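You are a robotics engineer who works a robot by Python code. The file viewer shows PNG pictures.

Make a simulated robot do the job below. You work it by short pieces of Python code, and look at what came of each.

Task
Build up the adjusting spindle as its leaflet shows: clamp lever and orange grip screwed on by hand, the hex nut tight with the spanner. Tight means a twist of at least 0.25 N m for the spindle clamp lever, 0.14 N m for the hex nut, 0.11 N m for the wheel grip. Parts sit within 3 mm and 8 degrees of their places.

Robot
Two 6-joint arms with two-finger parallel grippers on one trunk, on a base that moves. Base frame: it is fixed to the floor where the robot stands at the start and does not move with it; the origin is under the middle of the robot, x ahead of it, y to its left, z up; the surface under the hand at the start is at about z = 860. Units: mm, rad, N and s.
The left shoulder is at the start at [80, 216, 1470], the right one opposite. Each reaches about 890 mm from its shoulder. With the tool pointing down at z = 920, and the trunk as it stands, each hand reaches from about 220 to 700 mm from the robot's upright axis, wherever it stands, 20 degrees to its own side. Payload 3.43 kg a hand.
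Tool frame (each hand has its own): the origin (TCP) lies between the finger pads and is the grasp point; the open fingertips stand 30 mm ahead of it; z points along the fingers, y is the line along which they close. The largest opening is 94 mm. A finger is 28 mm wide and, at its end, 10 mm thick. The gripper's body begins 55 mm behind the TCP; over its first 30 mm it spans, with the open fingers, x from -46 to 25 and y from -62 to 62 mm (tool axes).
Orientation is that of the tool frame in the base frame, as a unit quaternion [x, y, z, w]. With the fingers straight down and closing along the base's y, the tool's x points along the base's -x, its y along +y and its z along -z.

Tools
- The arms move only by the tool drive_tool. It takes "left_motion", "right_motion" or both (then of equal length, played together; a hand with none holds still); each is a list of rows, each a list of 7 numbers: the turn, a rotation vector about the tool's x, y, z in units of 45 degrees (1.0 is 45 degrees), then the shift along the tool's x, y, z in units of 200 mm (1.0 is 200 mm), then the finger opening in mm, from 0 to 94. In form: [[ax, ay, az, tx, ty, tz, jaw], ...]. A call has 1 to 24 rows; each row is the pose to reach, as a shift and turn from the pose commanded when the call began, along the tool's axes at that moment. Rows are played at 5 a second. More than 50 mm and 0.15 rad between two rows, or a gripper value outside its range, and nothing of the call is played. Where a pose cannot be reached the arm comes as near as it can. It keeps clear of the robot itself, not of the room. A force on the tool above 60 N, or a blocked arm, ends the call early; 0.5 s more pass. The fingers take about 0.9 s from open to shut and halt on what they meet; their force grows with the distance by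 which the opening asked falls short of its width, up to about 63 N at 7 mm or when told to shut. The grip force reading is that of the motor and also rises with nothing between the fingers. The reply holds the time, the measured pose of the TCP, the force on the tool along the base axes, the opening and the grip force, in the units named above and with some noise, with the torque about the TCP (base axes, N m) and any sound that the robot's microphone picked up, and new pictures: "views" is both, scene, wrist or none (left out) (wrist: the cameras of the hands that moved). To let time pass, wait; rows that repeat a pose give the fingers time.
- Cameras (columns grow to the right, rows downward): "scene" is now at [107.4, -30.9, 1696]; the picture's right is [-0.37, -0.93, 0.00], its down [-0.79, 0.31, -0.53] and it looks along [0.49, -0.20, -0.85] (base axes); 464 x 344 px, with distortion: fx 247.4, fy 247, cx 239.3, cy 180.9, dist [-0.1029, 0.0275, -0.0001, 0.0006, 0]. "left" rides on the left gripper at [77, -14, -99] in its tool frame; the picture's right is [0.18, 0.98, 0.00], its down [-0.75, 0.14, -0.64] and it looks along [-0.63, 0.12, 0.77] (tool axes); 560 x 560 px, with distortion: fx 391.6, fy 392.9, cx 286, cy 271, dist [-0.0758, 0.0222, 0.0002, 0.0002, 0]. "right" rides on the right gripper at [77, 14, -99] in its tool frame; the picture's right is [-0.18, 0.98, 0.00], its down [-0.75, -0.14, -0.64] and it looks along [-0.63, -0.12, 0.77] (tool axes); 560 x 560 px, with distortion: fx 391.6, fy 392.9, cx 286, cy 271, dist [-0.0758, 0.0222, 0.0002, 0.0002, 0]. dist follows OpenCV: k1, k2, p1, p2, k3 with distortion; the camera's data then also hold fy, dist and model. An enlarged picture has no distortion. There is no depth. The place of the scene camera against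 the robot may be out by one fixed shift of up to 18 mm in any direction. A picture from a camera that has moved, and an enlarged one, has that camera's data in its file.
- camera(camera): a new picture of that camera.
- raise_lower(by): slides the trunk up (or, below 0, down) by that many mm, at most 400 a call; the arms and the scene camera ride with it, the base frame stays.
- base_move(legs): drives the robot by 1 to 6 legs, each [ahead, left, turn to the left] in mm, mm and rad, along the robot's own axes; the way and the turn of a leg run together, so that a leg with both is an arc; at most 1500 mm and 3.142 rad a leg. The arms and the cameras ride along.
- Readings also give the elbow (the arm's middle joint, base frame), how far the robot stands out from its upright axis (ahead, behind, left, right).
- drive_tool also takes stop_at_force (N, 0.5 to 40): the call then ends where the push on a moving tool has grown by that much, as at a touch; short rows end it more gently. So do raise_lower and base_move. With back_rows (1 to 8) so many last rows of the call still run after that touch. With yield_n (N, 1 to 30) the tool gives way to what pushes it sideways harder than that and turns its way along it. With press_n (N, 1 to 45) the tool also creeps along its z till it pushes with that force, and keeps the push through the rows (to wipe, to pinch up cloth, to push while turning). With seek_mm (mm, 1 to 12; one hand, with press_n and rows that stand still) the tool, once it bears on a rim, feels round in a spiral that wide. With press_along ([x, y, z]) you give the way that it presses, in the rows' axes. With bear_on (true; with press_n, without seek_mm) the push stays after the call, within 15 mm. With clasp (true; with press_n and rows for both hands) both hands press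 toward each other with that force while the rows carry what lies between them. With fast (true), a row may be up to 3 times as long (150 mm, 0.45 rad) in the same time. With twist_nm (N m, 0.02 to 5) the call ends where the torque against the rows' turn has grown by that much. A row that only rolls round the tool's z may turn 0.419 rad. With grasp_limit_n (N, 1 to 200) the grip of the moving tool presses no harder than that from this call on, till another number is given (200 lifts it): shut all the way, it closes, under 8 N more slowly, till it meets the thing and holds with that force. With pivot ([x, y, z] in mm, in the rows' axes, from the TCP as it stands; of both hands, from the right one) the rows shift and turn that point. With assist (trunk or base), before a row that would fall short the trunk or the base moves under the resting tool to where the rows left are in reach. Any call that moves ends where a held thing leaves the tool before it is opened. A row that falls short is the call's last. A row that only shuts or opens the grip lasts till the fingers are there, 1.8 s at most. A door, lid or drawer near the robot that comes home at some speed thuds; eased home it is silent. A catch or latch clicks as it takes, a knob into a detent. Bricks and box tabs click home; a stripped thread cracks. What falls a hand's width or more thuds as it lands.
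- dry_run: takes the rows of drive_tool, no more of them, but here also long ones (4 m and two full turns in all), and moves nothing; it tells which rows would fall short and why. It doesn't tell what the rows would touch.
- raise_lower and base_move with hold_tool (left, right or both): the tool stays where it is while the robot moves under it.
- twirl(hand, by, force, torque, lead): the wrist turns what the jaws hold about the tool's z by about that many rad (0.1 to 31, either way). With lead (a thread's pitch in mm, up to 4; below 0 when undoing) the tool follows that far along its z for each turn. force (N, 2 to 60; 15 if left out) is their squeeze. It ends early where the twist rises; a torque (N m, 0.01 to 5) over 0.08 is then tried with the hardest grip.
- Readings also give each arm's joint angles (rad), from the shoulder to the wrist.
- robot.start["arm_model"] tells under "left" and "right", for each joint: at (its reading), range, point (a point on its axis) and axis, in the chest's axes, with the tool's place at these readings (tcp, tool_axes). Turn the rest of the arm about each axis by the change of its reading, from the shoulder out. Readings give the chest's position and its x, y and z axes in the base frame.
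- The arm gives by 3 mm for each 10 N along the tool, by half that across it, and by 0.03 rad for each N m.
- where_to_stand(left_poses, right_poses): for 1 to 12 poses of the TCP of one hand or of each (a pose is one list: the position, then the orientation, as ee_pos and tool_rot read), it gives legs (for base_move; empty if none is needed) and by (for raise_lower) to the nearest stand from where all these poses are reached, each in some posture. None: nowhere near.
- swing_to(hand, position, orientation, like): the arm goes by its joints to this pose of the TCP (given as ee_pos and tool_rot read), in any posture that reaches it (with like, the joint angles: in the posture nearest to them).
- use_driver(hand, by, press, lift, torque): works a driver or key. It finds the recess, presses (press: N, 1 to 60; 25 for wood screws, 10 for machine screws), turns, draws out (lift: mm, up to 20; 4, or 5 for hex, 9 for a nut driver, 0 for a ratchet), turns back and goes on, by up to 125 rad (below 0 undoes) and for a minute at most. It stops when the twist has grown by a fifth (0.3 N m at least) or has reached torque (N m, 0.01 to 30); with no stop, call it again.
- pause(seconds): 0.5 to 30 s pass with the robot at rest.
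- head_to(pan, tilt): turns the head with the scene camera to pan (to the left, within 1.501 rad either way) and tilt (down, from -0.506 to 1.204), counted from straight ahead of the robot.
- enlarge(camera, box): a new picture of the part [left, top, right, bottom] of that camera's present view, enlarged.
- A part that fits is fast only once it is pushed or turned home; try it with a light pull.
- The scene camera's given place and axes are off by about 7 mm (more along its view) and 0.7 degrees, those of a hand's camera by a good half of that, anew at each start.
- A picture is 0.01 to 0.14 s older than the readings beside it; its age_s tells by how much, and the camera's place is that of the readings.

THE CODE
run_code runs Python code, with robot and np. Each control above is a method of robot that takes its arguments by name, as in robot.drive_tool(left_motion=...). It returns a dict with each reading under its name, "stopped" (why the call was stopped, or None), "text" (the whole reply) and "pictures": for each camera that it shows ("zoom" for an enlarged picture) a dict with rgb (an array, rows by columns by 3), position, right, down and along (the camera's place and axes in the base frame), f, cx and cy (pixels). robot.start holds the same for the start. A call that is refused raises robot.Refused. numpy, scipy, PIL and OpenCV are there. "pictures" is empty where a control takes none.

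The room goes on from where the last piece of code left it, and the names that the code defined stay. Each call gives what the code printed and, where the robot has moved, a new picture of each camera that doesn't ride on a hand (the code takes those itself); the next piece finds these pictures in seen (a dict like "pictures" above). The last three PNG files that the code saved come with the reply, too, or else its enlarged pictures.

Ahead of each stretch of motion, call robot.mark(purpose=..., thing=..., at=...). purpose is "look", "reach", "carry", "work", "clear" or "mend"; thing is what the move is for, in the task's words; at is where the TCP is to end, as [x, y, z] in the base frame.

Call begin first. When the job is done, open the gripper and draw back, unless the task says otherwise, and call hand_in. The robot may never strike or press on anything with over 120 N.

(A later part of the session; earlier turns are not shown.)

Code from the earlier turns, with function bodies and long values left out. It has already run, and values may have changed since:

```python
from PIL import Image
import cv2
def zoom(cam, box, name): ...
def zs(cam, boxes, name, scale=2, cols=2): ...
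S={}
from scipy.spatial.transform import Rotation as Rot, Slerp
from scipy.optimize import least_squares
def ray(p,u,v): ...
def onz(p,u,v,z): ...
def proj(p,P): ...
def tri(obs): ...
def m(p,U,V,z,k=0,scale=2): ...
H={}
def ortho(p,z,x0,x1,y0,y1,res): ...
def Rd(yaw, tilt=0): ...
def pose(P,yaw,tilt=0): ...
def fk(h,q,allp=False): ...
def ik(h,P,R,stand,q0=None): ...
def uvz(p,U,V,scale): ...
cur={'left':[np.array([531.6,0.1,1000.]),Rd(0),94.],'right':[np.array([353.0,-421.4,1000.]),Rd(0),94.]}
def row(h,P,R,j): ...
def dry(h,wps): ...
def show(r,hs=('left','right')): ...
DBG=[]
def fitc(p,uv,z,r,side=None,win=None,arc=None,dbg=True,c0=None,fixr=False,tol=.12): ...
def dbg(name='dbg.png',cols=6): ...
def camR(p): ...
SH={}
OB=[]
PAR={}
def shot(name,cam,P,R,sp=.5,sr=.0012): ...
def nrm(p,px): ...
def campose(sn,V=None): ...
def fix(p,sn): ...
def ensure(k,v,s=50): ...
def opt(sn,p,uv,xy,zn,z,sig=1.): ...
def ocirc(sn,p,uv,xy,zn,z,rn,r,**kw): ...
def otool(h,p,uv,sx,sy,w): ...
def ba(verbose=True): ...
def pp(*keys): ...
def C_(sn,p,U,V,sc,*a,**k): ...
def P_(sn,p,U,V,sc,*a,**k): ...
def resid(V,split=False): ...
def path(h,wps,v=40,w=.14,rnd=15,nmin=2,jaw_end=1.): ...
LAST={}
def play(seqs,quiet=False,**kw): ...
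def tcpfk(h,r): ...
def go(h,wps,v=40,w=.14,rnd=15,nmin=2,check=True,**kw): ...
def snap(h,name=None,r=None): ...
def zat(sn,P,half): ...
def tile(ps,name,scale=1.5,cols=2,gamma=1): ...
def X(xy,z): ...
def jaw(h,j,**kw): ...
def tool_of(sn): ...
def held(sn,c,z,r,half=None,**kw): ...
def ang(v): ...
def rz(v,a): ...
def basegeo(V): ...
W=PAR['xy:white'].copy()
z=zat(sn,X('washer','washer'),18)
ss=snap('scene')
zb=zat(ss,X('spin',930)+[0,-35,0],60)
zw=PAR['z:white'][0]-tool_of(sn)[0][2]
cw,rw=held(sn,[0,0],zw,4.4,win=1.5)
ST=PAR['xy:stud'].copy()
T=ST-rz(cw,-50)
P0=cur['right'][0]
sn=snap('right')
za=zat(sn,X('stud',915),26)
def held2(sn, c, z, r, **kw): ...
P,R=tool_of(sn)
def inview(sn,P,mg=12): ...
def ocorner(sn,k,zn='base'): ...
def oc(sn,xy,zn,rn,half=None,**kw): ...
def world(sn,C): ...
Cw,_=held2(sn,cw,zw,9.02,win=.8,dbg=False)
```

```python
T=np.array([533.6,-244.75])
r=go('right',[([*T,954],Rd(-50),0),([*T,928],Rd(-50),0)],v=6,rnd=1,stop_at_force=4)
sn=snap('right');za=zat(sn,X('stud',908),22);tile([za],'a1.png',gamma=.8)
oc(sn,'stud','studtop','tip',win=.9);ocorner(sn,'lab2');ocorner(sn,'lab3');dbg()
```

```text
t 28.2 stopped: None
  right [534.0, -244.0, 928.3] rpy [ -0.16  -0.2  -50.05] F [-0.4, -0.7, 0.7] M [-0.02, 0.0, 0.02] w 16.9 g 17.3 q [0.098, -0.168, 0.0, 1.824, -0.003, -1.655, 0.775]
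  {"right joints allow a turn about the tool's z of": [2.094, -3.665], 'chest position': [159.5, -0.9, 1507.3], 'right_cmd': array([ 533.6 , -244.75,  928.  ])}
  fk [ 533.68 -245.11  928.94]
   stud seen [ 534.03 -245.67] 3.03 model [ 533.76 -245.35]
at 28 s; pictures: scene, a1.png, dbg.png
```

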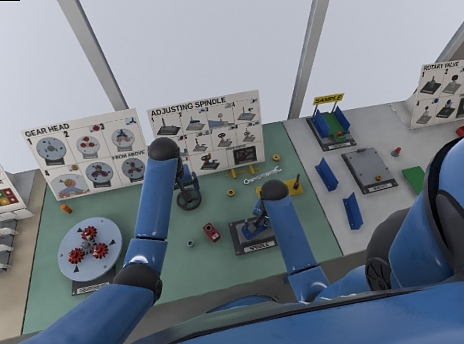

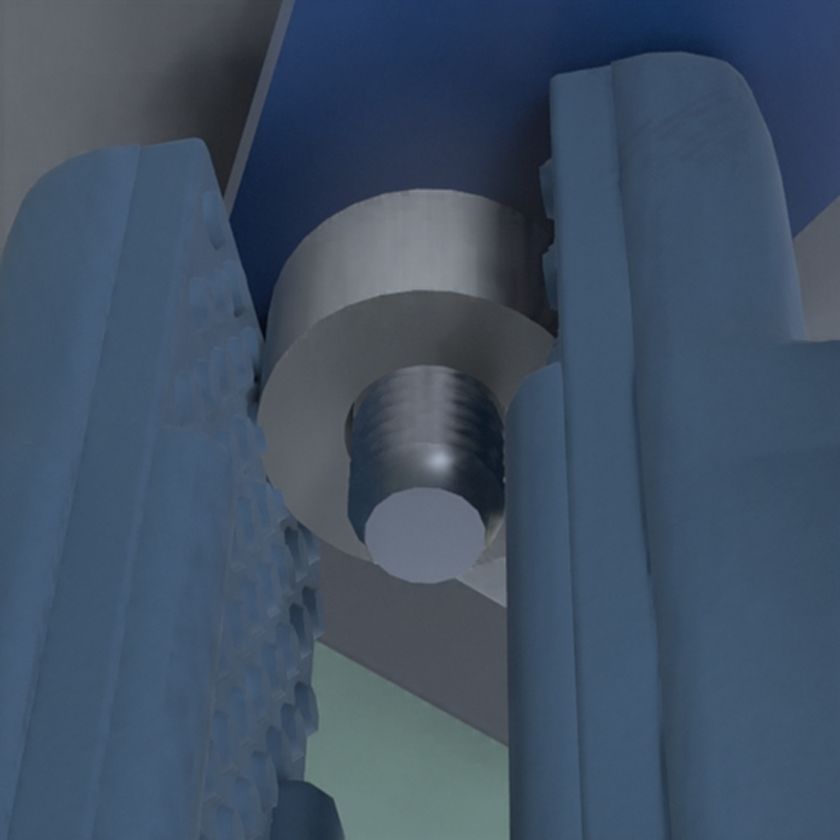

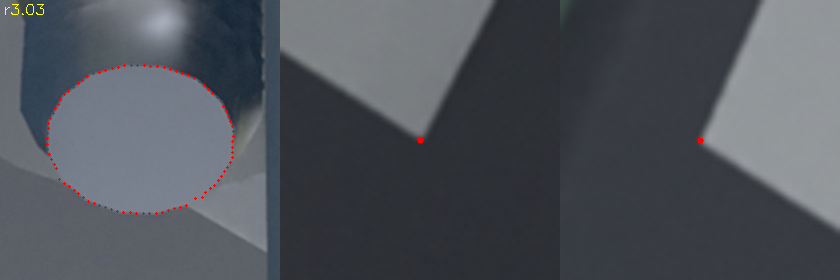

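```python
ba(False);pp('stud','lever','htip')
LV=PAR['xy:lever'].copy();yl=ang(PAR['xy:htip']-LV);print(yl)
robot.mark(purpose='clear',thing='white spacer',at=[*T,965])
r=jaw('right',28)
robot.mark(purpose='reach',thing='clamp lever',at=[*LV,912])
P0=cur['right'][0]
r=go('right',[(P0+[0,0,42],Rd(-50),30),([LV[0]-14,LV[1]+22,972],Rd(yl),36),([*LV,945],Rd(yl),36)],rnd=10)
sn=snap('right');za=oc(sn,'lever','leverbot','lever',side='near',win=1.2,half=35)
zb=zat(sn,X('lever','levertop'),14);print(ocirc(sn,zb,None,'lever','levertop',0,'button',4.5,win=.8,arc=[(70,290)]))
tile([za,zb],'a1.png',gamma=.6);dbg()
```

```text
chi2 84.3 nobs 135
r:lever [9.98] +- [0.15]
xy:htip [ 676.78 -452.78] +- [1.14 1.  ]
xy:lever [ 640.92 -425.72] +- [0.26 0.26]
xy:stud [ 533.69 -245.35] +- [0.19 0.23]
z:htip [904.31] +- [1.43]
z:leverbot [874.06] +- [0.57]
z:levertop [904.49] +- [0.53]
z:studtop [917.73] +- [0.53]
-37.03600289226247
t 29.1 stopped: None
  right [534.1, -244.1, 928.3] rpy [ -0.16  -0.2  -50.05] F [-0.2, -0.1, 1.2] M [0.04, 0.01, 0.02] w 27.8 g 0.2 q [0.099, -0.168, 0.0, 1.824, -0.003, -1.655, 0.775]
  {'left_mean force': [-0.02, -0.12, 0.06], 'right_mean force': [-0.31, -0.12, 1.03], "right joints allow a turn about the tool's z of": [2.094, -3.665], 'chest position': [159.6, -1.0, 1507.2], 'right_cmd': array([ 533.6 , -244.75,  928.  ])}
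  fk [ 533.65 -245.41  928.94]
t 31.2 stopped: None
  right [640.9, -425.2, 943.3] rpy [  0.11   0.04 -37.09] F [-0.1, -0.3, 0.3] M [0.01, 0.01, -0.03] w 36.0 g 0.1 q [0.485, 0.274, 0.0, 1.353, 0.002, -1.627, 0.164]
  {"right joints allow a turn about the tool's z of": [2.793, -3.142], 'chest position': [159.4, -0.9, 1507.3], 'right_cmd': array([ 640.92, -425.72,  945.  ])}
  fk [ 640.55 -426.18  944.34]
   lever seen [ 641.34 -425.97] 9.94 model [ 640.92 -425.72]
(array([ 641.36, -425.85]), np.float64(4.546151246658534))
at 31 s; pictures: scene, a1.png, dbg.png
```

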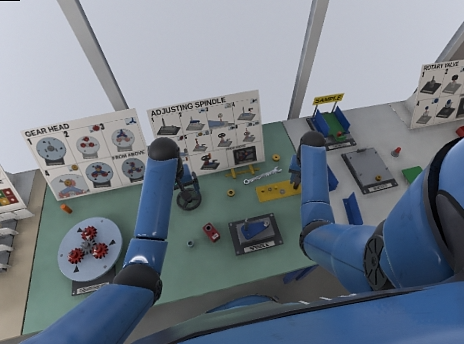

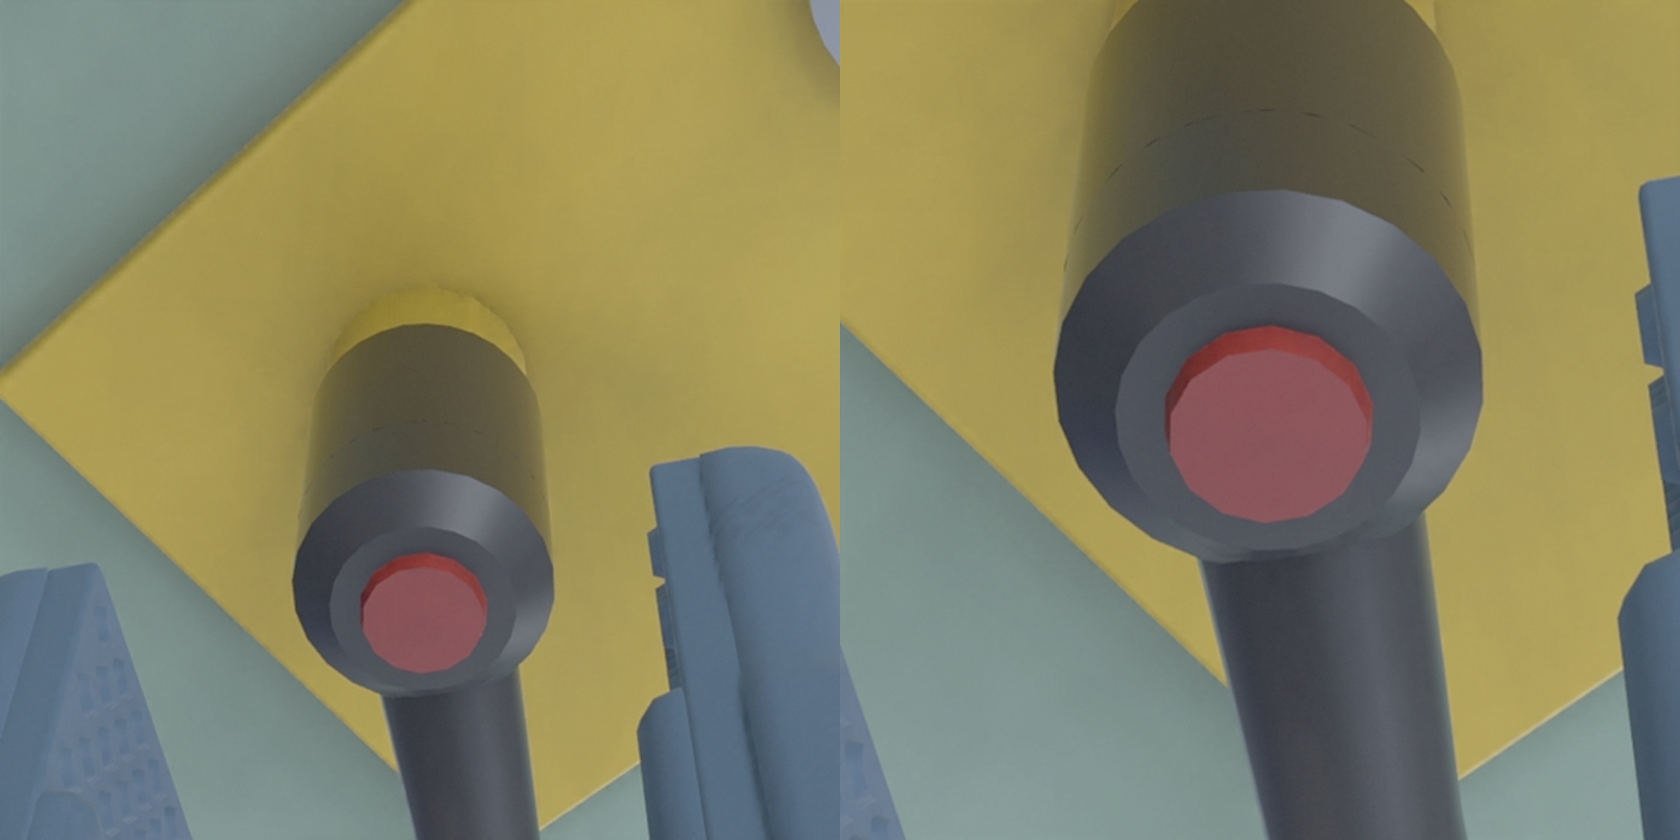

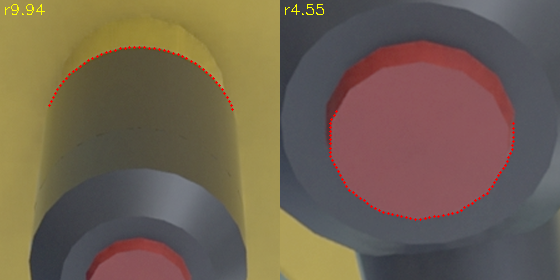

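```python
oc(sn,'washer','washer','washer_o',win=1.2)
r=go('right',[([*(LV+[-.2,.1]),911],Rd(yl),30)],v=16)
sn=snap('right');oc(sn,'lever','leverbot','lever',side='near',win=1.2);oc(sn,'lever','levertop','button',win=.8,arc=[(70,290)])
if inview(sn,X('washer','washer')): oc(sn,'washer','washer','washer_i',win=1.2)
ba(False);P,R=tool_of(sn);print(P,(R*Rd(0).inv()).inv().apply(X('lever','leverbot')-P),(R*Rd(0).inv()).inv().apply(X('lever','levertop')-P));pp('button');dbg()
```

```text
washer seen [ 647.38 -371.9 ] 11.0 model [ 646.94 -371.52]
t 32.5 stopped: None
  right [639.3, -425.2, 910.8] rpy [  0.11   0.04 -37.09] F [-0.3, 0.7, -0.2] M [0.02, 0.03, 0.0] w 30.1 g 0.0 q [0.483, 0.284, 0.0, 1.237, 0.002, -1.522, 0.164]
  {"right joints allow a turn about the tool's z of": [2.793, -3.142], 'chest position': [159.7, -1.0, 1507.2], 'right_cmd': array([ 640.72, -425.62,  911.  ])}
  fk [ 640.42 -425.08  912.03]
   lever seen [ 641.03 -425.02] 10.0 model [ 640.92 -425.72]
   lever seen [ 641.05 -425.04] 4.47 model [ 640.92 -425.72]
   washer seen [ 646.95 -370.81] 4.31 model [ 646.94 -371.52]
chi2 94.6 nobs 141
[ 640.48 -425.68  911.97] [  0.49   0.33 -38.01] [ 0.47  0.38 -7.56]
r:button [4.51] +- [0.04]
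at 33 s; pictures: scene, dbg.png
```

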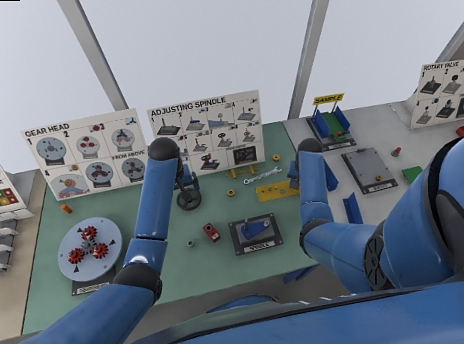

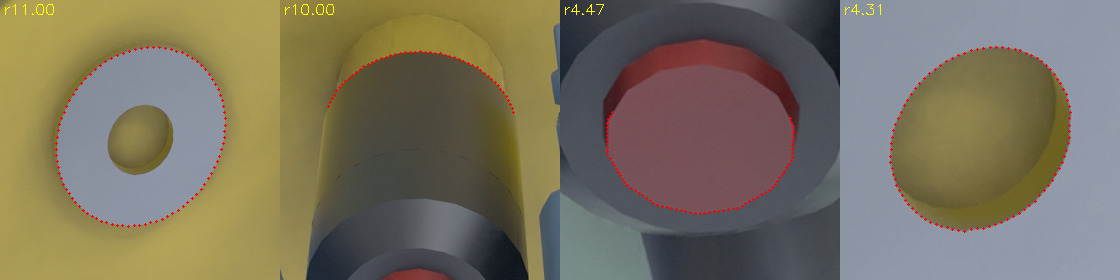

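```python
r=jaw('right',0,grasp_limit_n=40)
sn=snap('right')
def lever_in_hand(sn,zb=-38.,dbg=True):
    a,_=held(sn,[.3,0],zb,10.,side='near',win=1.2,fixr=True,dbg=dbg);b,rb=held(sn,[.3,0],zb+30.45,4.51,arc=[(70,290)],win=.8,dbg=dbg);print('bottom',a,'top',b,round(rb,3));return a,b
a,b=lever_in_hand(sn)
ST=PAR['xy:stud'].copy();y1=110;T=ST-rz(a,y1)
robot.mark(purpose='carry',thing='clamp lever',at=[*T,954])
P0=cur['right'][0]
r=go('right',[(P0+[0,0,30],Rd(yl),0),([P0[0]-25,P0[1]+40,966],Rd(yl+35),0),([*T,962],Rd(y1),0)],w=.148,rnd=8)
sn=snap('right','a1.png');a,b=lever_in_hand(sn);dbg()
```

```text
t 33.8 stopped: None
  right [639.8, -425.4, 910.6] rpy [ -0.04   0.11 -37.09] F [-0.3, 0.7, 0.9] M [-0.01, -0.02, 0.02] w 19.1 g 36.7 q [0.483, 0.286, 0.0, 1.232, 0.0, -1.522, 0.166]
  {'left_mean force': [0.21, 0.08, 0.08], 'right_mean force': [-0.05, 0.03, -0.08], "right joints allow a turn about the tool's z of": [2.793, -3.142], 'chest position': [159.8, -1.0, 1507.2], 'right_cmd': array([ 640.72, -425.62,  911.  ])}
  fk [ 640.14 -425.4   911.36]
bottom [ 1.41 -0.18] top [ 1.6  -0.18] 4.523
t 38.3 stopped: None
  right [533.6, -246.4, 963.1] rpy [ -0.16   0.03 109.95] F [-0.4, 0.5, 0.0] M [0.04, -0.03, 0.03] w 19.1 g 37.5 q [0.106, -0.164, 0.0, 1.929, 0.0, -1.763, -2.023]
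  {"right joints allow a turn about the tool's z of": [4.887, -0.873], 'chest position': [159.7, -1.0, 1507.2], 'right_cmd': array([ 533.98, -246.7 ,  962.  ])}
  fk [ 534.31 -247.01  963.67]
bottom [ 1.41 -0.19] top [ 1.6  -0.19] 4.511
at 38 s; pictures: scene, a1.png, dbg.png
```

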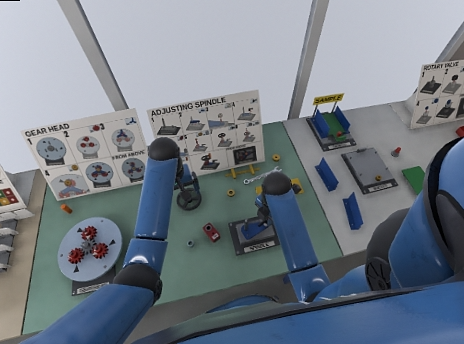

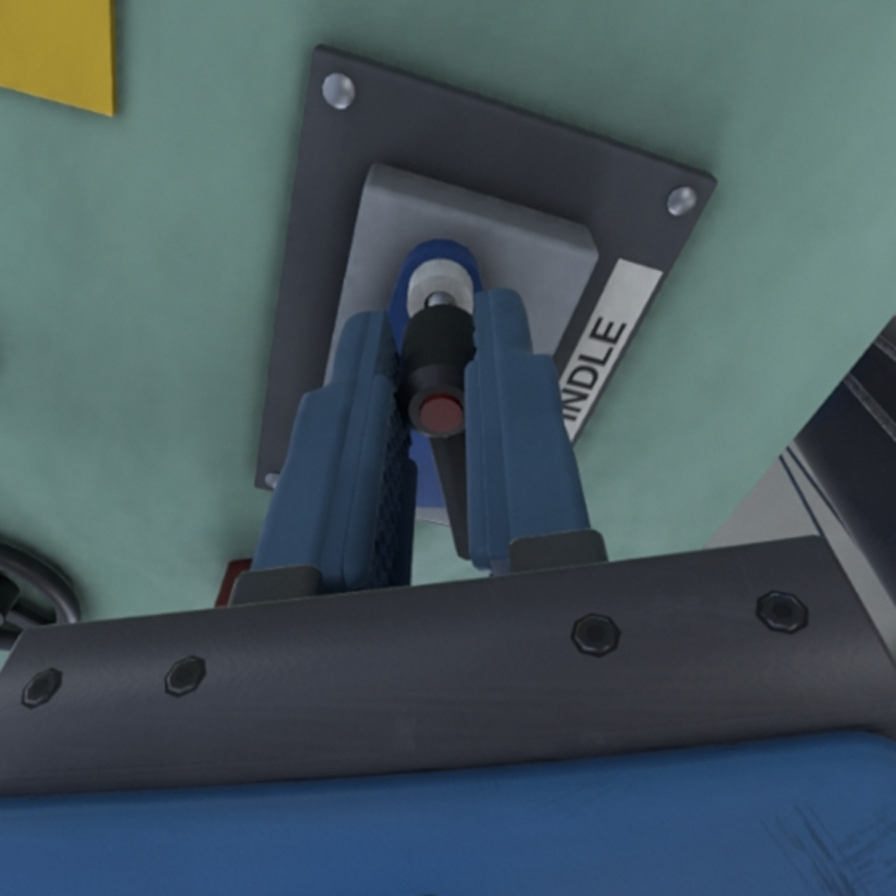

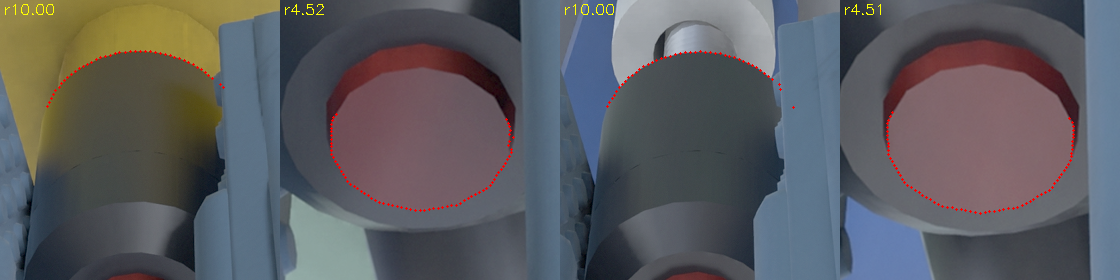

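```python
ocorner(sn,'lab2');ocorner(sn,'lab3');opt(sn,H[sn],((338+.5)/1.6-.5,(91+.5)/1.6-.5),'b2','bolt',0,sig=.8)
ensure('z:wtop',907.5,.6);ensure('r:m8',4.,.05);z=oc(sn,'stud','wtop','m8',win=.5,arc=[(-70,70)],half=14);tile([z],'a1.png');dbg();ba(False);pp('s:'+sn,'stud','c:r','wtop')
a,b=lever_in_hand(sn,-37.35,False);print(world(sn,[*a,-37.35]),tool_of(sn)[0])
```

```text
stud seen [ 534.46 -244.86] 4.26 model [ 533.67 -245.31]
chi2 102.8 nobs 145
c:right [ 2.14  4.12  1.73 -2.23  2.71  3.8 ] +- [0.22 0.16 0.38 0.95 0.75 0.77]
s:r19 [-0.55  0.01 -0.25  0.07  0.11 -0.08] +- [0.2  0.25 0.28 0.98 0.95 0.96]
xy:stud [ 533.86 -245.37] +- [0.15 0.19]
z:studtop [917.56] +- [0.48]
z:wtop [907.67] +- [0.42]
bottom [ 1.07 -0.06] top [ 1.02 -0.  ] 4.474
[ 533.52 -246.    926.07] [ 533.75 -247.01  963.42]
at 38 s; pictures: a1.png, dbg.png
```

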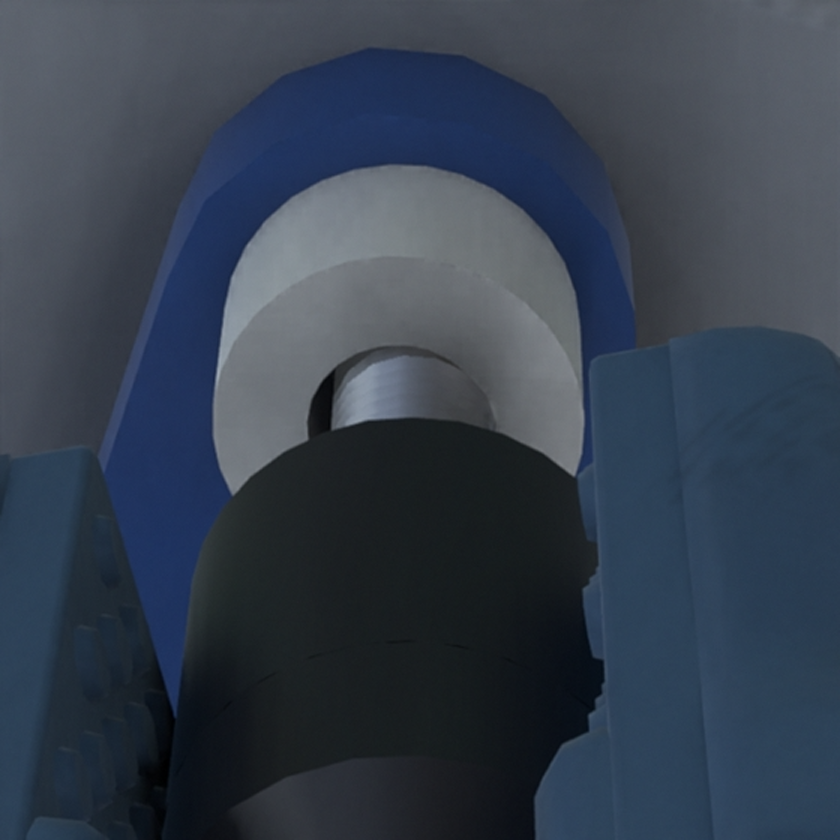

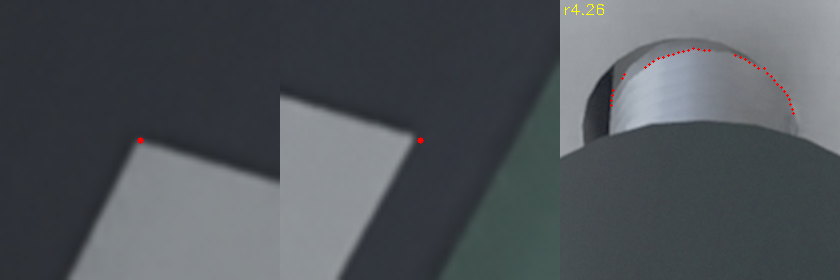

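```python
OB.pop();ba(False)
T=cur['right'][0][:2]+[.25,.55]
r=go('right',[([*T,958],Rd(y1),0),([*T,946],Rd(y1),0)],v=2,rnd=1,stop_at_force=3)
def locate(sn,marks):
    # pose of one shot from known marks, leaving the model as it is
    n0=len(OB)
    for m_ in marks:
        if isinstance(m_,str):
            if inview(sn,X(m_,'base')): ocorner(sn,m_)
        elif inview(sn,X(*m_[:2])): oc(sn,*m_[:3],**(m_[3] if len(m_)>3 else dict(win=1.)))
    keep=OB[:n0];del OB[:n0]
    try:
        s=least_squares(lambda d:np.r_[resid({**PAR,'s:'+sn:d}),d[:3]/.6,d[3:]/1.5],np.zeros(6));ensure('s:'+sn,np.zeros(6));PAR['s:'+sn]=s.x
        print('  locate',s.x,'chi2',round(2*s.cost,1),'tcp',tool_of(sn)[0])
    finally: OB[:0]=keep
sn=snap('right');locate(sn,['lab2','lab3']);a,b=lever_in_hand(sn,-37.35,False);print(world(sn,[*a,-37.35]))
tile([zat(sn,X('stud',915),20)],'a1.png',gamma=.7);DBG.clear()
```

```text
chi2 99.6 nobs 144
  (pose estimate reset to the reading; aim was [ 534.23 -246.15  946.  ] )
t 40.5 stopped: stopped in row 8 (right hand): the force on the tool changed by as much as was asked; the commanded pose now lies on the row's line, as far along as the tool got
  right [534.4, -245.7, 949.6] rpy [  0.     0.   109.79] F [-0.6, -0.1, 1.3] M [-0.09, 0.03, -0.03] w 19.1 g 37.5 q [0.105, -0.166, 0.0, 1.888, 0.0, -1.724, -2.019]
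  {"right joints allow a turn about the tool's z of": [4.887, -0.873], 'chest position': [159.6, -0.8, 1507.2], 'stopped in row 8 (right hand)': "the force on the tool changed by as much as was asked; the commanded pose now lies on the row's line, as far along as the tool got", 'right_cmd': array([ 534.23, -246.15,  946.  ])}
  fk [ 533.58 -246.64  948.99]
  locate [ 0.21  0.46  0.17  0.23 -0.05 -0.06] chi2 1.1 tcp [ 533.78 -246.18  949.16]
bottom [ 0.91 -0.05] top [ 0.9  -0.02] 4.469
[ 533.46 -245.29  911.82]
at 40 s; pictures: scene, a1.png
```

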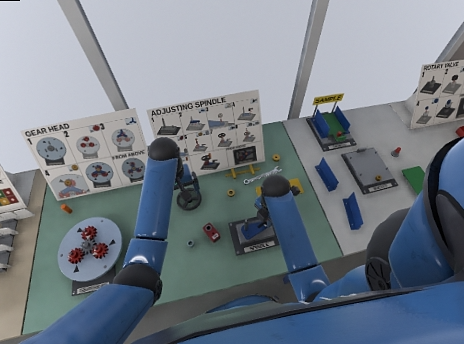

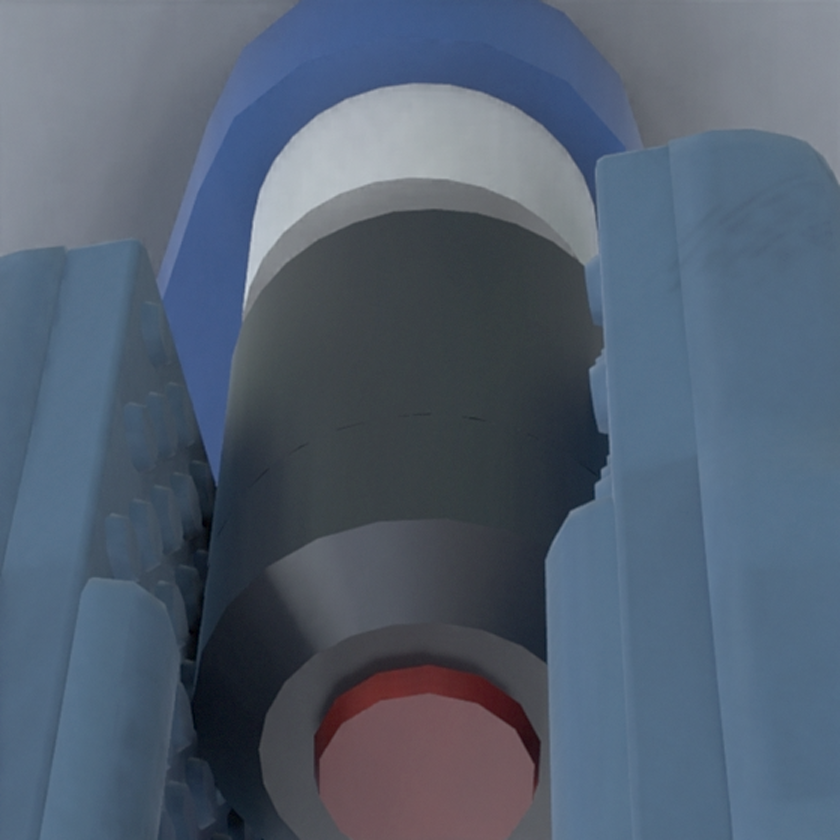

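```python
cur['right']=[np.array([*T,949.]),Rd(y1),0]
def yaw_of(R): return (R*Rd(0).inv()).as_euler('xyz',degrees=True)[2]
def roll(h,deg,step=22.,quiet=False,**kw):
    # deg > 0: clockwise seen from above
    for n in range(1,25):
        sp=np.array([min(1,(i+1.1)/2,(n-i+.1)/2) for i in range(n)])
        if sp.sum()*step>=abs(deg): break
    t=np.cumsum(sp)/sp.sum()*deg
    r=robot.drive_tool(**{h+'_motion':[[0,0,float(a/45),0,0,0,float(cur[h][2])] for a in t]},**kw);LAST['r']=r
    R0=cur[h][1];R1=R0*Rot.from_euler('z',deg,degrees=True)
    if r['stopped']: R1=Rd(yaw_of(Rot.from_quat(r[h+'_tool_rot'])))
    pv=np.array(kw.get('pivot',[0,0,0.]));cur[h][0]=cur[h][0]+R0.apply(pv)-R1.apply(pv);cur[h][1]=R1
    if 'press_n' in kw: cur[h][0][2]=tcpfk(h,r)[0][2]-.5
    show(r,(h,));print('  fk',tcpfk(h,r)[0]);return r
robot.mark(purpose='work',thing='clamp lever',at=[*ST,946])
r=roll('right',280,step=20,pivot=[-.9,0,0],press_n=4,twist_nm=.2)
def lever_state():
    sn=snap('right');locate(sn,['lab2','lab3',('pin','pintop','pintip',dict(win=.8))]);a,b=lever_in_hand(sn,-37.35,False);print(world(sn,[*a,-37.35]));return sn
sn=snap('right','a2.png');tile([zat(sn,X('stud',915),20)],'a1.png',gamma=.7)
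```

```text
t 44.2 stopped: None
  right [534.8, -244.7, 949.7] rpy [   0.13    0.22 -169.79] F [0.8, -1.2, 3.3] M [0.0, 0.05, 0.05] w 19.1 g 37.7 q [0.098, -0.166, 0.0, 1.887, -0.002, -1.717, 2.868]
  {"right joints allow a turn about the tool's z of": [0.0, -5.76], 'chest position': [159.8, -1.1, 1507.2]}
  fk [ 535.03 -245.09  948.67]
at 44 s; pictures: scene, a2.png, a1.png
```

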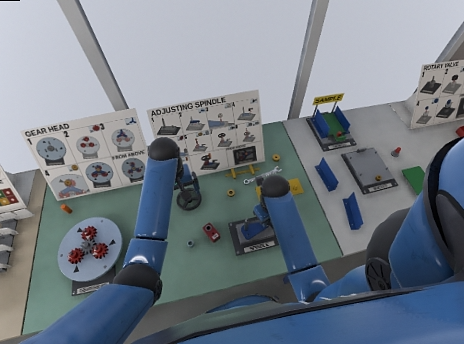

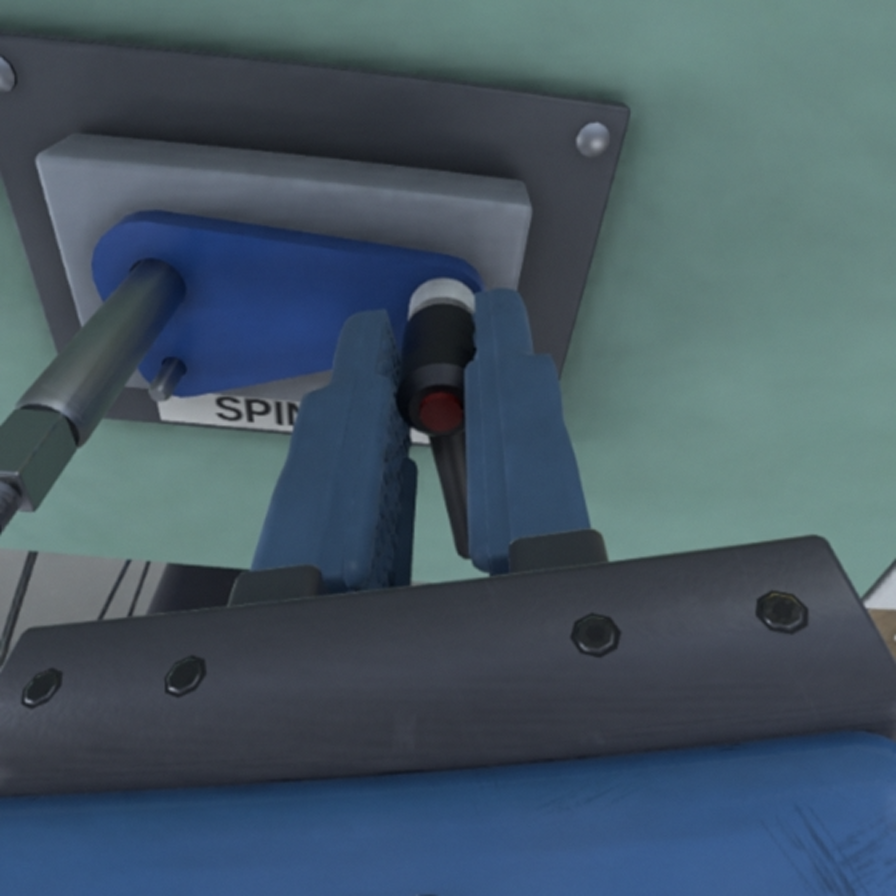

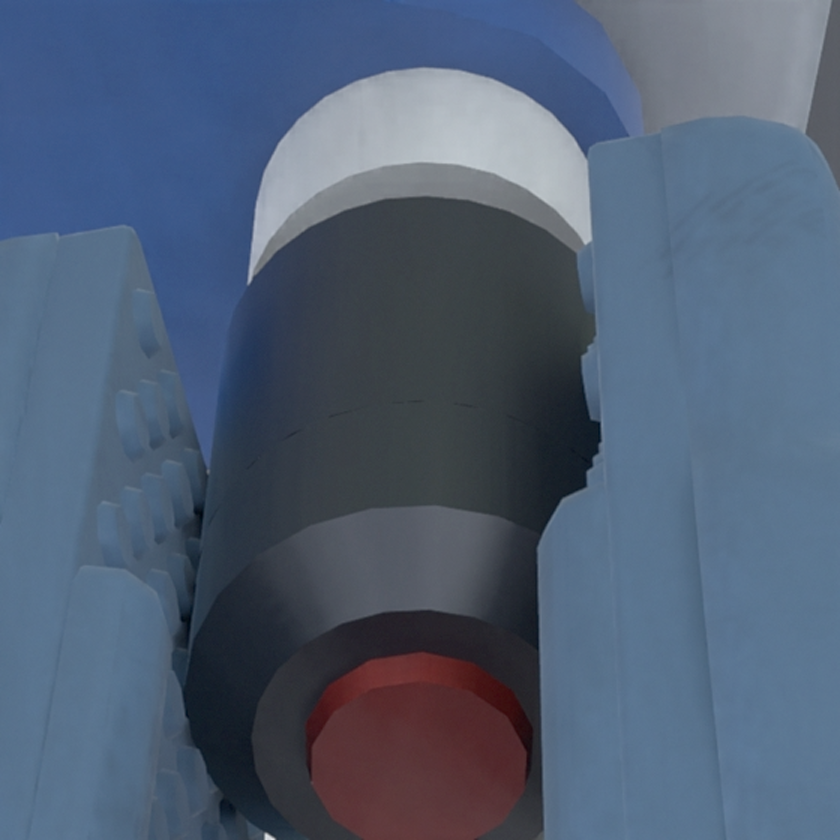

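```python
ensure('z:ptop',897.6,.5)
locate(sn,['lab4',('pin','pintop','pintip',dict(win=.8)),('stud','ptop','white_o',dict(win=1,side='near'))]);a,b=lever_in_hand(sn,-37.35,False);print(world(sn,[*a,-37.35]));DBG.clear()
r=jaw('right',30)
sn=snap('right');a,b=lever_in_hand(sn,-37.35,False);z1=zat(sn,X('stud',915),20)
r=go('right',[([*ST,980],cur['right'][1],30)],v=25)
r=roll('right',-190,step=23.5)
sn=snap('right','a2.png');locate(sn,['lab2','lab3',('spin','spintop','tip')])
def button_z(sn,z0=942):
    zp=zat(sn,X('stud',z0),10);p=fix(zp,sn);c,r_,_=fitc(p,None,z0,4.51,c0=PAR['xy:stud'],win=1.2,arc=[(70,290)]);O=p['position'];d=np.r_[c,z0]-O
    t=(PAR['xy:stud']-O[:2])@d[:2]/(d[:2]@d[:2]);C=O+t*d;print('button',C,'r',round(r_*t,2),'gap',round(C[2]-30.45-907.6,2));return C[2]
button_z(sn);tile([z1],'a1.png',gamma=.7);dbg()
```

```text
pin seen [ 518.8 -168.1] 2.02 model [ 517.86 -167.56]
   stud seen [ 535.13 -245.28] 8.97 model [ 533.76 -245.33]
  locate [-0.86  0.14  0.89 -3.23 -0.96 -3.75] chi2 23.1 tcp [ 534.16 -244.95  949.56]
bottom [ 0.91 -0.05] top [ 0.88 -0.01] 4.472
[ 533.44 -245.28  912.21]
t 45.4 stopped: None
  right [535.0, -244.8, 949.4] rpy [   0.12    0.1  -169.9 ] F [0.5, 0.1, -0.5] M [0.01, -0.02, -0.01] w 30.1 g 0.1 q [0.099, -0.166, 0.0, 1.885, -0.002, -1.717, 2.869]
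  {'left_mean force': [0.01, -0.09, -0.03], 'right_mean force': [-0.01, 0.28, 0.51], "right joints allow a turn about the tool's z of": [0.0, -5.76], 'chest position': [159.8, -1.0, 1507.2], 'right_cmd': array([ 534.81, -245.14,  948.17])}
  fk [ 534.61 -245.35  948.03]
bottom [ 1.31 -0.22] top [ 1.37 -0.19] 4.484
t 46.3 stopped: None
  right [535.7, -243.4, 979.1] rpy [   0.13    0.22 -169.9 ] F [-0.6, -0.8, -0.7] M [-0.03, 0.01, 0.01] w 30.1 g 0.1 q [0.096, -0.161, 0.0, 1.976, -0.002, -1.812, 2.871]
  {"right joints allow a turn about the tool's z of": [0.0, -5.76], 'chest position': [159.7, -0.9, 1507.2], 'right_cmd': array([ 533.67, -245.31,  980.  ])}
  fk [ 534.26 -244.41  978.51]
t 48.5 stopped: None
  right [533.2, -245.4, 978.8] rpy [ 0.07 -0.25 20.04] F [0.8, -0.2, 0.8] M [-0.01, 0.03, 0.01] w 30.1 g 0.1 q [0.103, -0.161, 0.0, 1.976, 0.002, -1.813, -0.452]
  {"right joints allow a turn about the tool's z of": [3.316, -2.443], 'chest position': [159.7, -0.9, 1507.2]}
  fk [ 533.86 -245.63  978.51]
   spin seen [ 543.4  -170.67] 2.64 model [ 543.64 -170.94]
  locate [ 0.15  0.27 -0.73  5.25  1.81 -4.43] chi2 92.0 tcp [ 534.01 -245.36  977.78]
button [ 533.71 -244.94  941.18] r 4.48 gap 3.13
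at 48 s; pictures: scene, a2.png, a1.png, dbg.png
```

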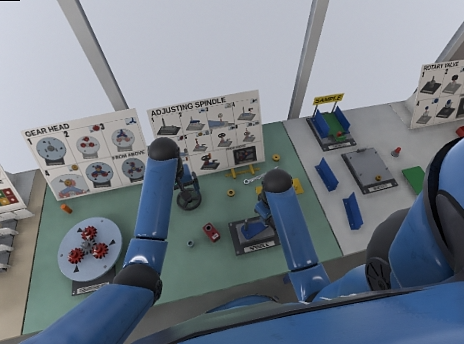

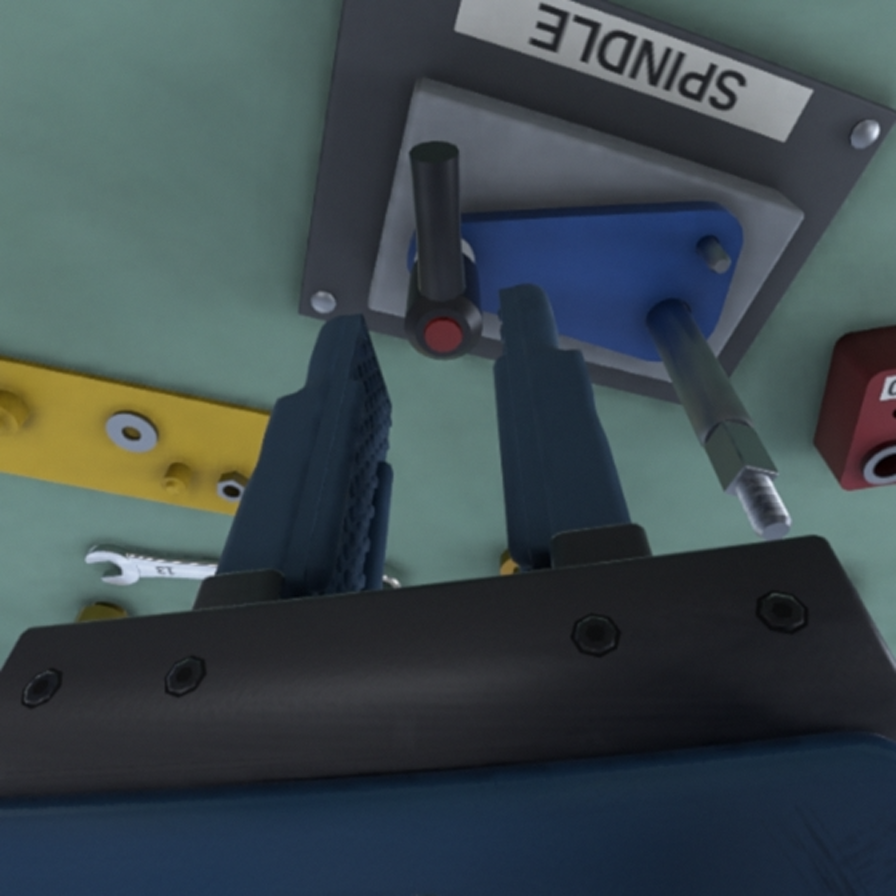

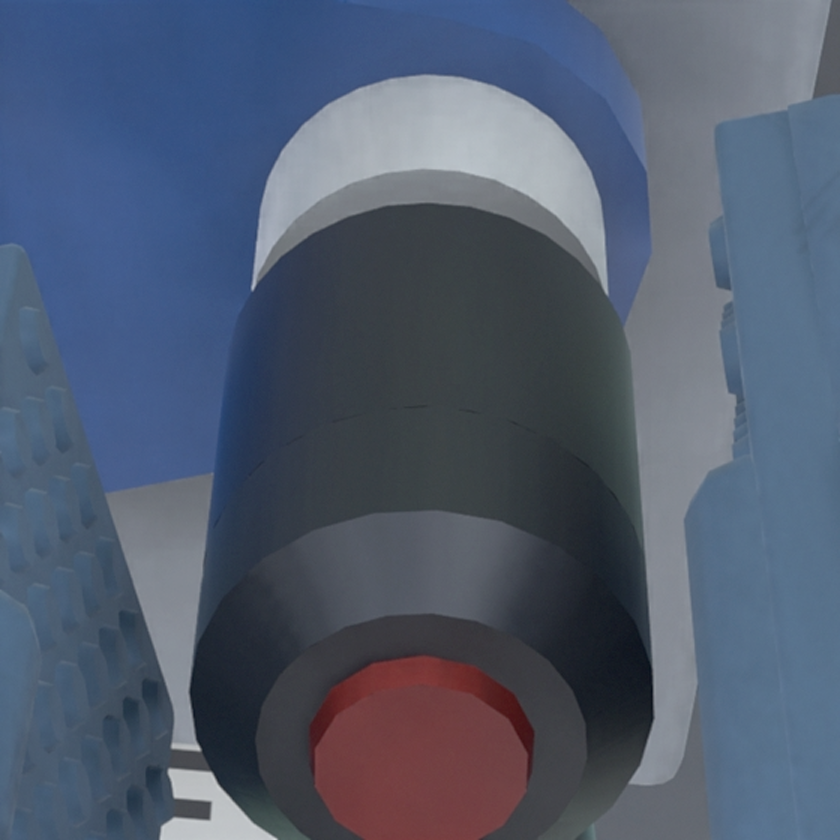

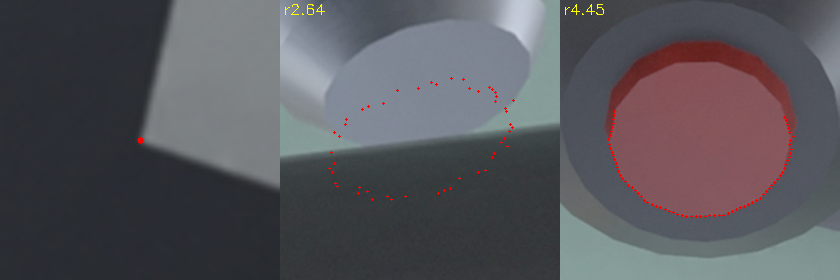

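```python
PAR['s:'+sn]=np.zeros(6)
locate(sn,['lab1','lab2','lab4',('washer','washer','washer_o',dict(win=2)),('pin','pintop','pintip',dict(win=.8))]);button_z(sn)
r=go('right',[([*ST,947],cur['right'][1],30)],v=20)
r=jaw('right',0)
r=roll('right',194,step=20,press_n=4,twist_nm=.2)
sn=snap('right');z1=zat(sn,X('stud',915),20)
if not r['stopped']:
    r=jaw('right',32);r=go('right',[([*ST,980],cur['right'][1],32)],v=25);r=roll('right',-337,step=23.5)
    sn=snap('right','a2.png');locate(sn,['lab2','lab3',('pin','pintop','pintip',dict(win=.8))]);button_z(sn)
dbg()
```

```text
washer seen [ 649.2  -368.72] 11.01 model [ 647.14 -371.46]
   pin seen [ 517.62 -167.96] 2.01 model [ 517.86 -167.56]
  locate [ -0.6    0.63   0.67  -8.51   5.91 -11.96] chi2 808.5 tcp [ 533.26 -244.99  979.18]
button [ 533.72 -244.98  941.01] r 4.53 gap 2.96
t 49.5 stopped: None
  right [532.5, -245.6, 945.7] rpy [-0.02 -0.11 19.7 ] F [0.2, -0.2, -0.5] M [-0.01, -0.03, -0.02] w 30.1 g 0.1 q [0.101, -0.169, 0.0, 1.88, 0.002, -1.709, -0.447]
  {"right joints allow a turn about the tool's z of": [3.316, -2.443], 'chest position': [159.8, -1.0, 1507.2], 'right_cmd': array([ 533.67, -245.31,  947.  ])}
  fk [ 533.55 -244.99  945.55]
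t 50.7 stopped: None
  right [532.8, -245.9, 945.6] rpy [-0.02 -0.11 19.7 ] F [1.8, -0.2, -0.3] M [-0.01, -0.01, 0.02] w 18.9 g 37.0 q [0.101, -0.171, 0.0, 1.881, 0.002, -1.709, -0.447]
  {'left_mean force': [0.22, 0.08, -0.14], 'right_mean force': [0.38, -0.19, 0.09], "right joints allow a turn about the tool's z of": [3.316, -2.443], 'chest position': [160.4, -0.2, 1507.6], 'right_cmd': array([ 533.67, -245.31,  947.  ])}
  fk [ 532.63 -244.9   945.28]
t 53.4 stopped: None
  right [533.5, -245.0, 945.5] rpy [   0.12    0.11 -174.04] F [2.2, 0.9, 3.5] M [-0.01, 0.03, 0.06] w 18.9 g 37.0 q [0.099, -0.166, 0.0, 1.874, -0.002, -1.707, 2.937]
  {"right joints allow a turn about the tool's z of": [0.0, -5.934], 'chest position': [159.3, -0.8, 1508.3]}
  fk [ 534.5  -245.34  944.52]
t 54.1 stopped: None
  right [532.7, -243.7, 943.4] rpy [   0.12    0.11 -174.04] F [0.8, 0.0, 0.0] M [0.01, 0.01, 0.02] w 31.8 g 0.0 q [0.098, -0.168, 0.0, 1.873, -0.002, -1.703, 2.939]
  {'left_mean force': [0.39, -0.13, 0.02], 'right_mean force': [0.57, 0.22, 0.6], "right joints allow a turn about the tool's z of": [0.0, -5.934], 'chest position': [158.9, -1.0, 1508.3], 'right_cmd': array([ 533.67, -245.31,  944.02])}
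  fk [ 534.03 -245.    943.61]
t 55.2 stopped: None
  right [533.3, -244.2, 979.7] rpy [   0.13    0.22 -174.04] F [-0.4, -0.1, 0.4] M [-0.01, 0.02, -0.02] w 31.8 g 0.0 q [0.098, -0.162, 0.0, 1.979, -0.002, -1.815, 2.939]
  {"right joints allow a turn about the tool's z of": [0.0, -5.934], 'chest position': [158.9, -1.2, 1508.3], 'right_cmd': array([ 533.67, -245.31,  980.  ])}
  fk [ 533.55 -244.94  979.16]
t 58.8 stopped: None
  right [533.5, -244.7, 980.2] rpy [  0.     0.   163.09] F [-0.7, 0.2, 0.9] M [-0.03, 0.0, 0.01] w 31.8 g 0.3 q [0.101, -0.161, 0.0, 1.979, 0.002, -1.819, -2.944]
  {"right joints allow a turn about the tool's z of": [5.934, 0.0], 'chest position': [158.9, -1.1, 1508.3]}
  fk [ 533.24 -245.01  979.46]
   pin seen [ 517.86 -167.94] 1.3 model [ 517.86 -167.56]
  locate [ 0.54 -0.43  0.85  1.73 -1.61  1.98] chi2 288.1 tcp [ 533.78 -245.44  980.31]
button [ 533.96 -245.    940.09] r 4.65 gap 2.04
at 59 s; pictures: scene, a2.png, dbg.png
```

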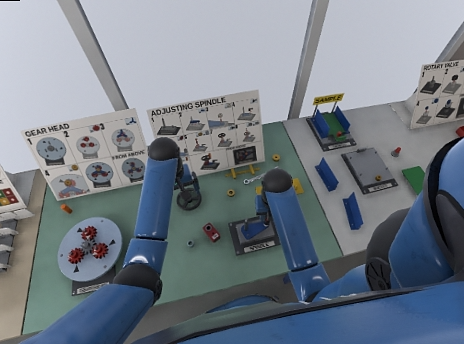

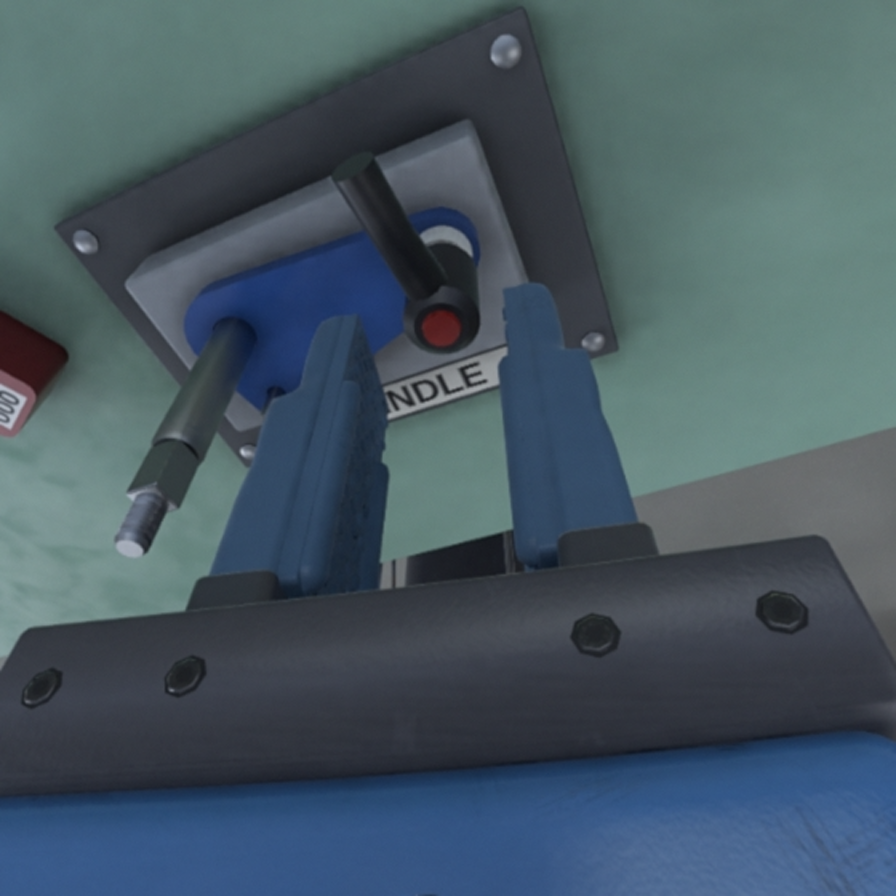

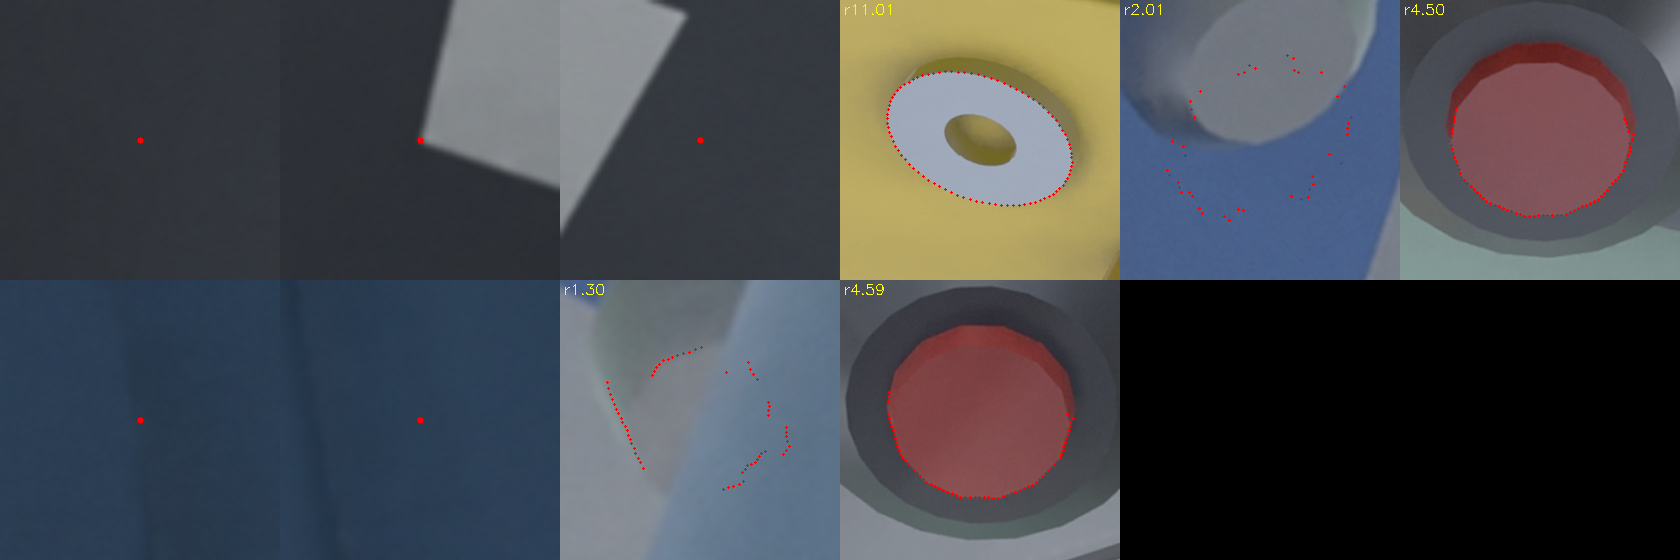

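```python
PAR['s:'+sn]=np.zeros(6)
p=fix(H[sn],sn);print('handle',ang(onz(p,353/1.6,165/1.6,940)[:2]-ST))
print(robot.camera(camera='right')['pictures']['right']['age_s'])
ss=snap('scene');SH[ss]['P']=SH['s1']['P'].copy();SH[ss]['R']=SH['s1']['R'];ensure('s:'+ss,np.zeros(6));PAR['s:'+ss]=PAR['s:s1'].copy()
for k,zn,rn in (('sleeve','sleeve','sleeve_o'),('cA','cboss','cA_o')):
    z=zat(ss,X(k,zn),20);print(fitc(fix(z,ss),None,PAR['z:'+zn][0],11.,c0=PAR['xy:'+k],dbg=False)[:2],fitc(fix(S['cnt1'],'s1'),None,PAR['z:'+zn][0],11.,c0=PAR['xy:'+k],dbg=False)[:2])
print(LAST['r']['text'])
```

```text
handle -3.073256299333232
0.11
(array([572.34,  29.68]), np.float64(11.043440851623453)) (array([571.85,  29.62]), np.float64(11.060566912145893))
(array([599.34, -47.96]), np.float64(11.05609819553044)) (array([598.96, -48.24]), np.float64(11.091447095305673))
time_s: 58.8
left_ee_pos: [691.1, 1.3, 1036.8]
left_tool_rot: [-0.001, 1.0, 0.0, 0.0]
left_contact_force: [0.5, 0.1, -0.4]
left_moment: [0.0, 0.0, -0.02]
left_width: 93.7
left_grip_force: 0.1
left_joint angles: [-0.445, 0.429, 0.0, 1.414, 0.0, -1.843, 0.445]
left_elbow: [405.3, 137.7, 1194.8]
right_ee_pos: [533.5, -244.7, 980.2]
right_tool_rot: [0.989, -0.147, 0.0, 0.0]
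right_contact_force: [-0.7, 0.2, 0.9]
right_moment: [-0.03, 0.0, 0.01]
right_width: 31.8
right_grip_force: 0.3
right_joint angles: [0.101, -0.161, 0.0, 1.979, 0.002, -1.819, -2.944]
right_elbow: [215.7, -215.2, 1144.1]
right joints allow a turn about the tool's z of: [5.934, 0.0]
trunk travel left (down, up): [-838.0, 2.0]
robot x, y, heading: [160.7, -1.4, 0.001]
stands out: [583.0, 346.0, 309.0, 305.0]
chest position: [158.9, -1.1, 1508.3]
chest axes: [[1.0, 0.0016, -0.0002], [-0.0016, 1.0, 0.0001], [0.0002, -0.0001, 1.0]]
head pan, tilt: [-0.38, 1.009]
at 59 s; pictures: 287_zoom.png, 288_zoom.png
```

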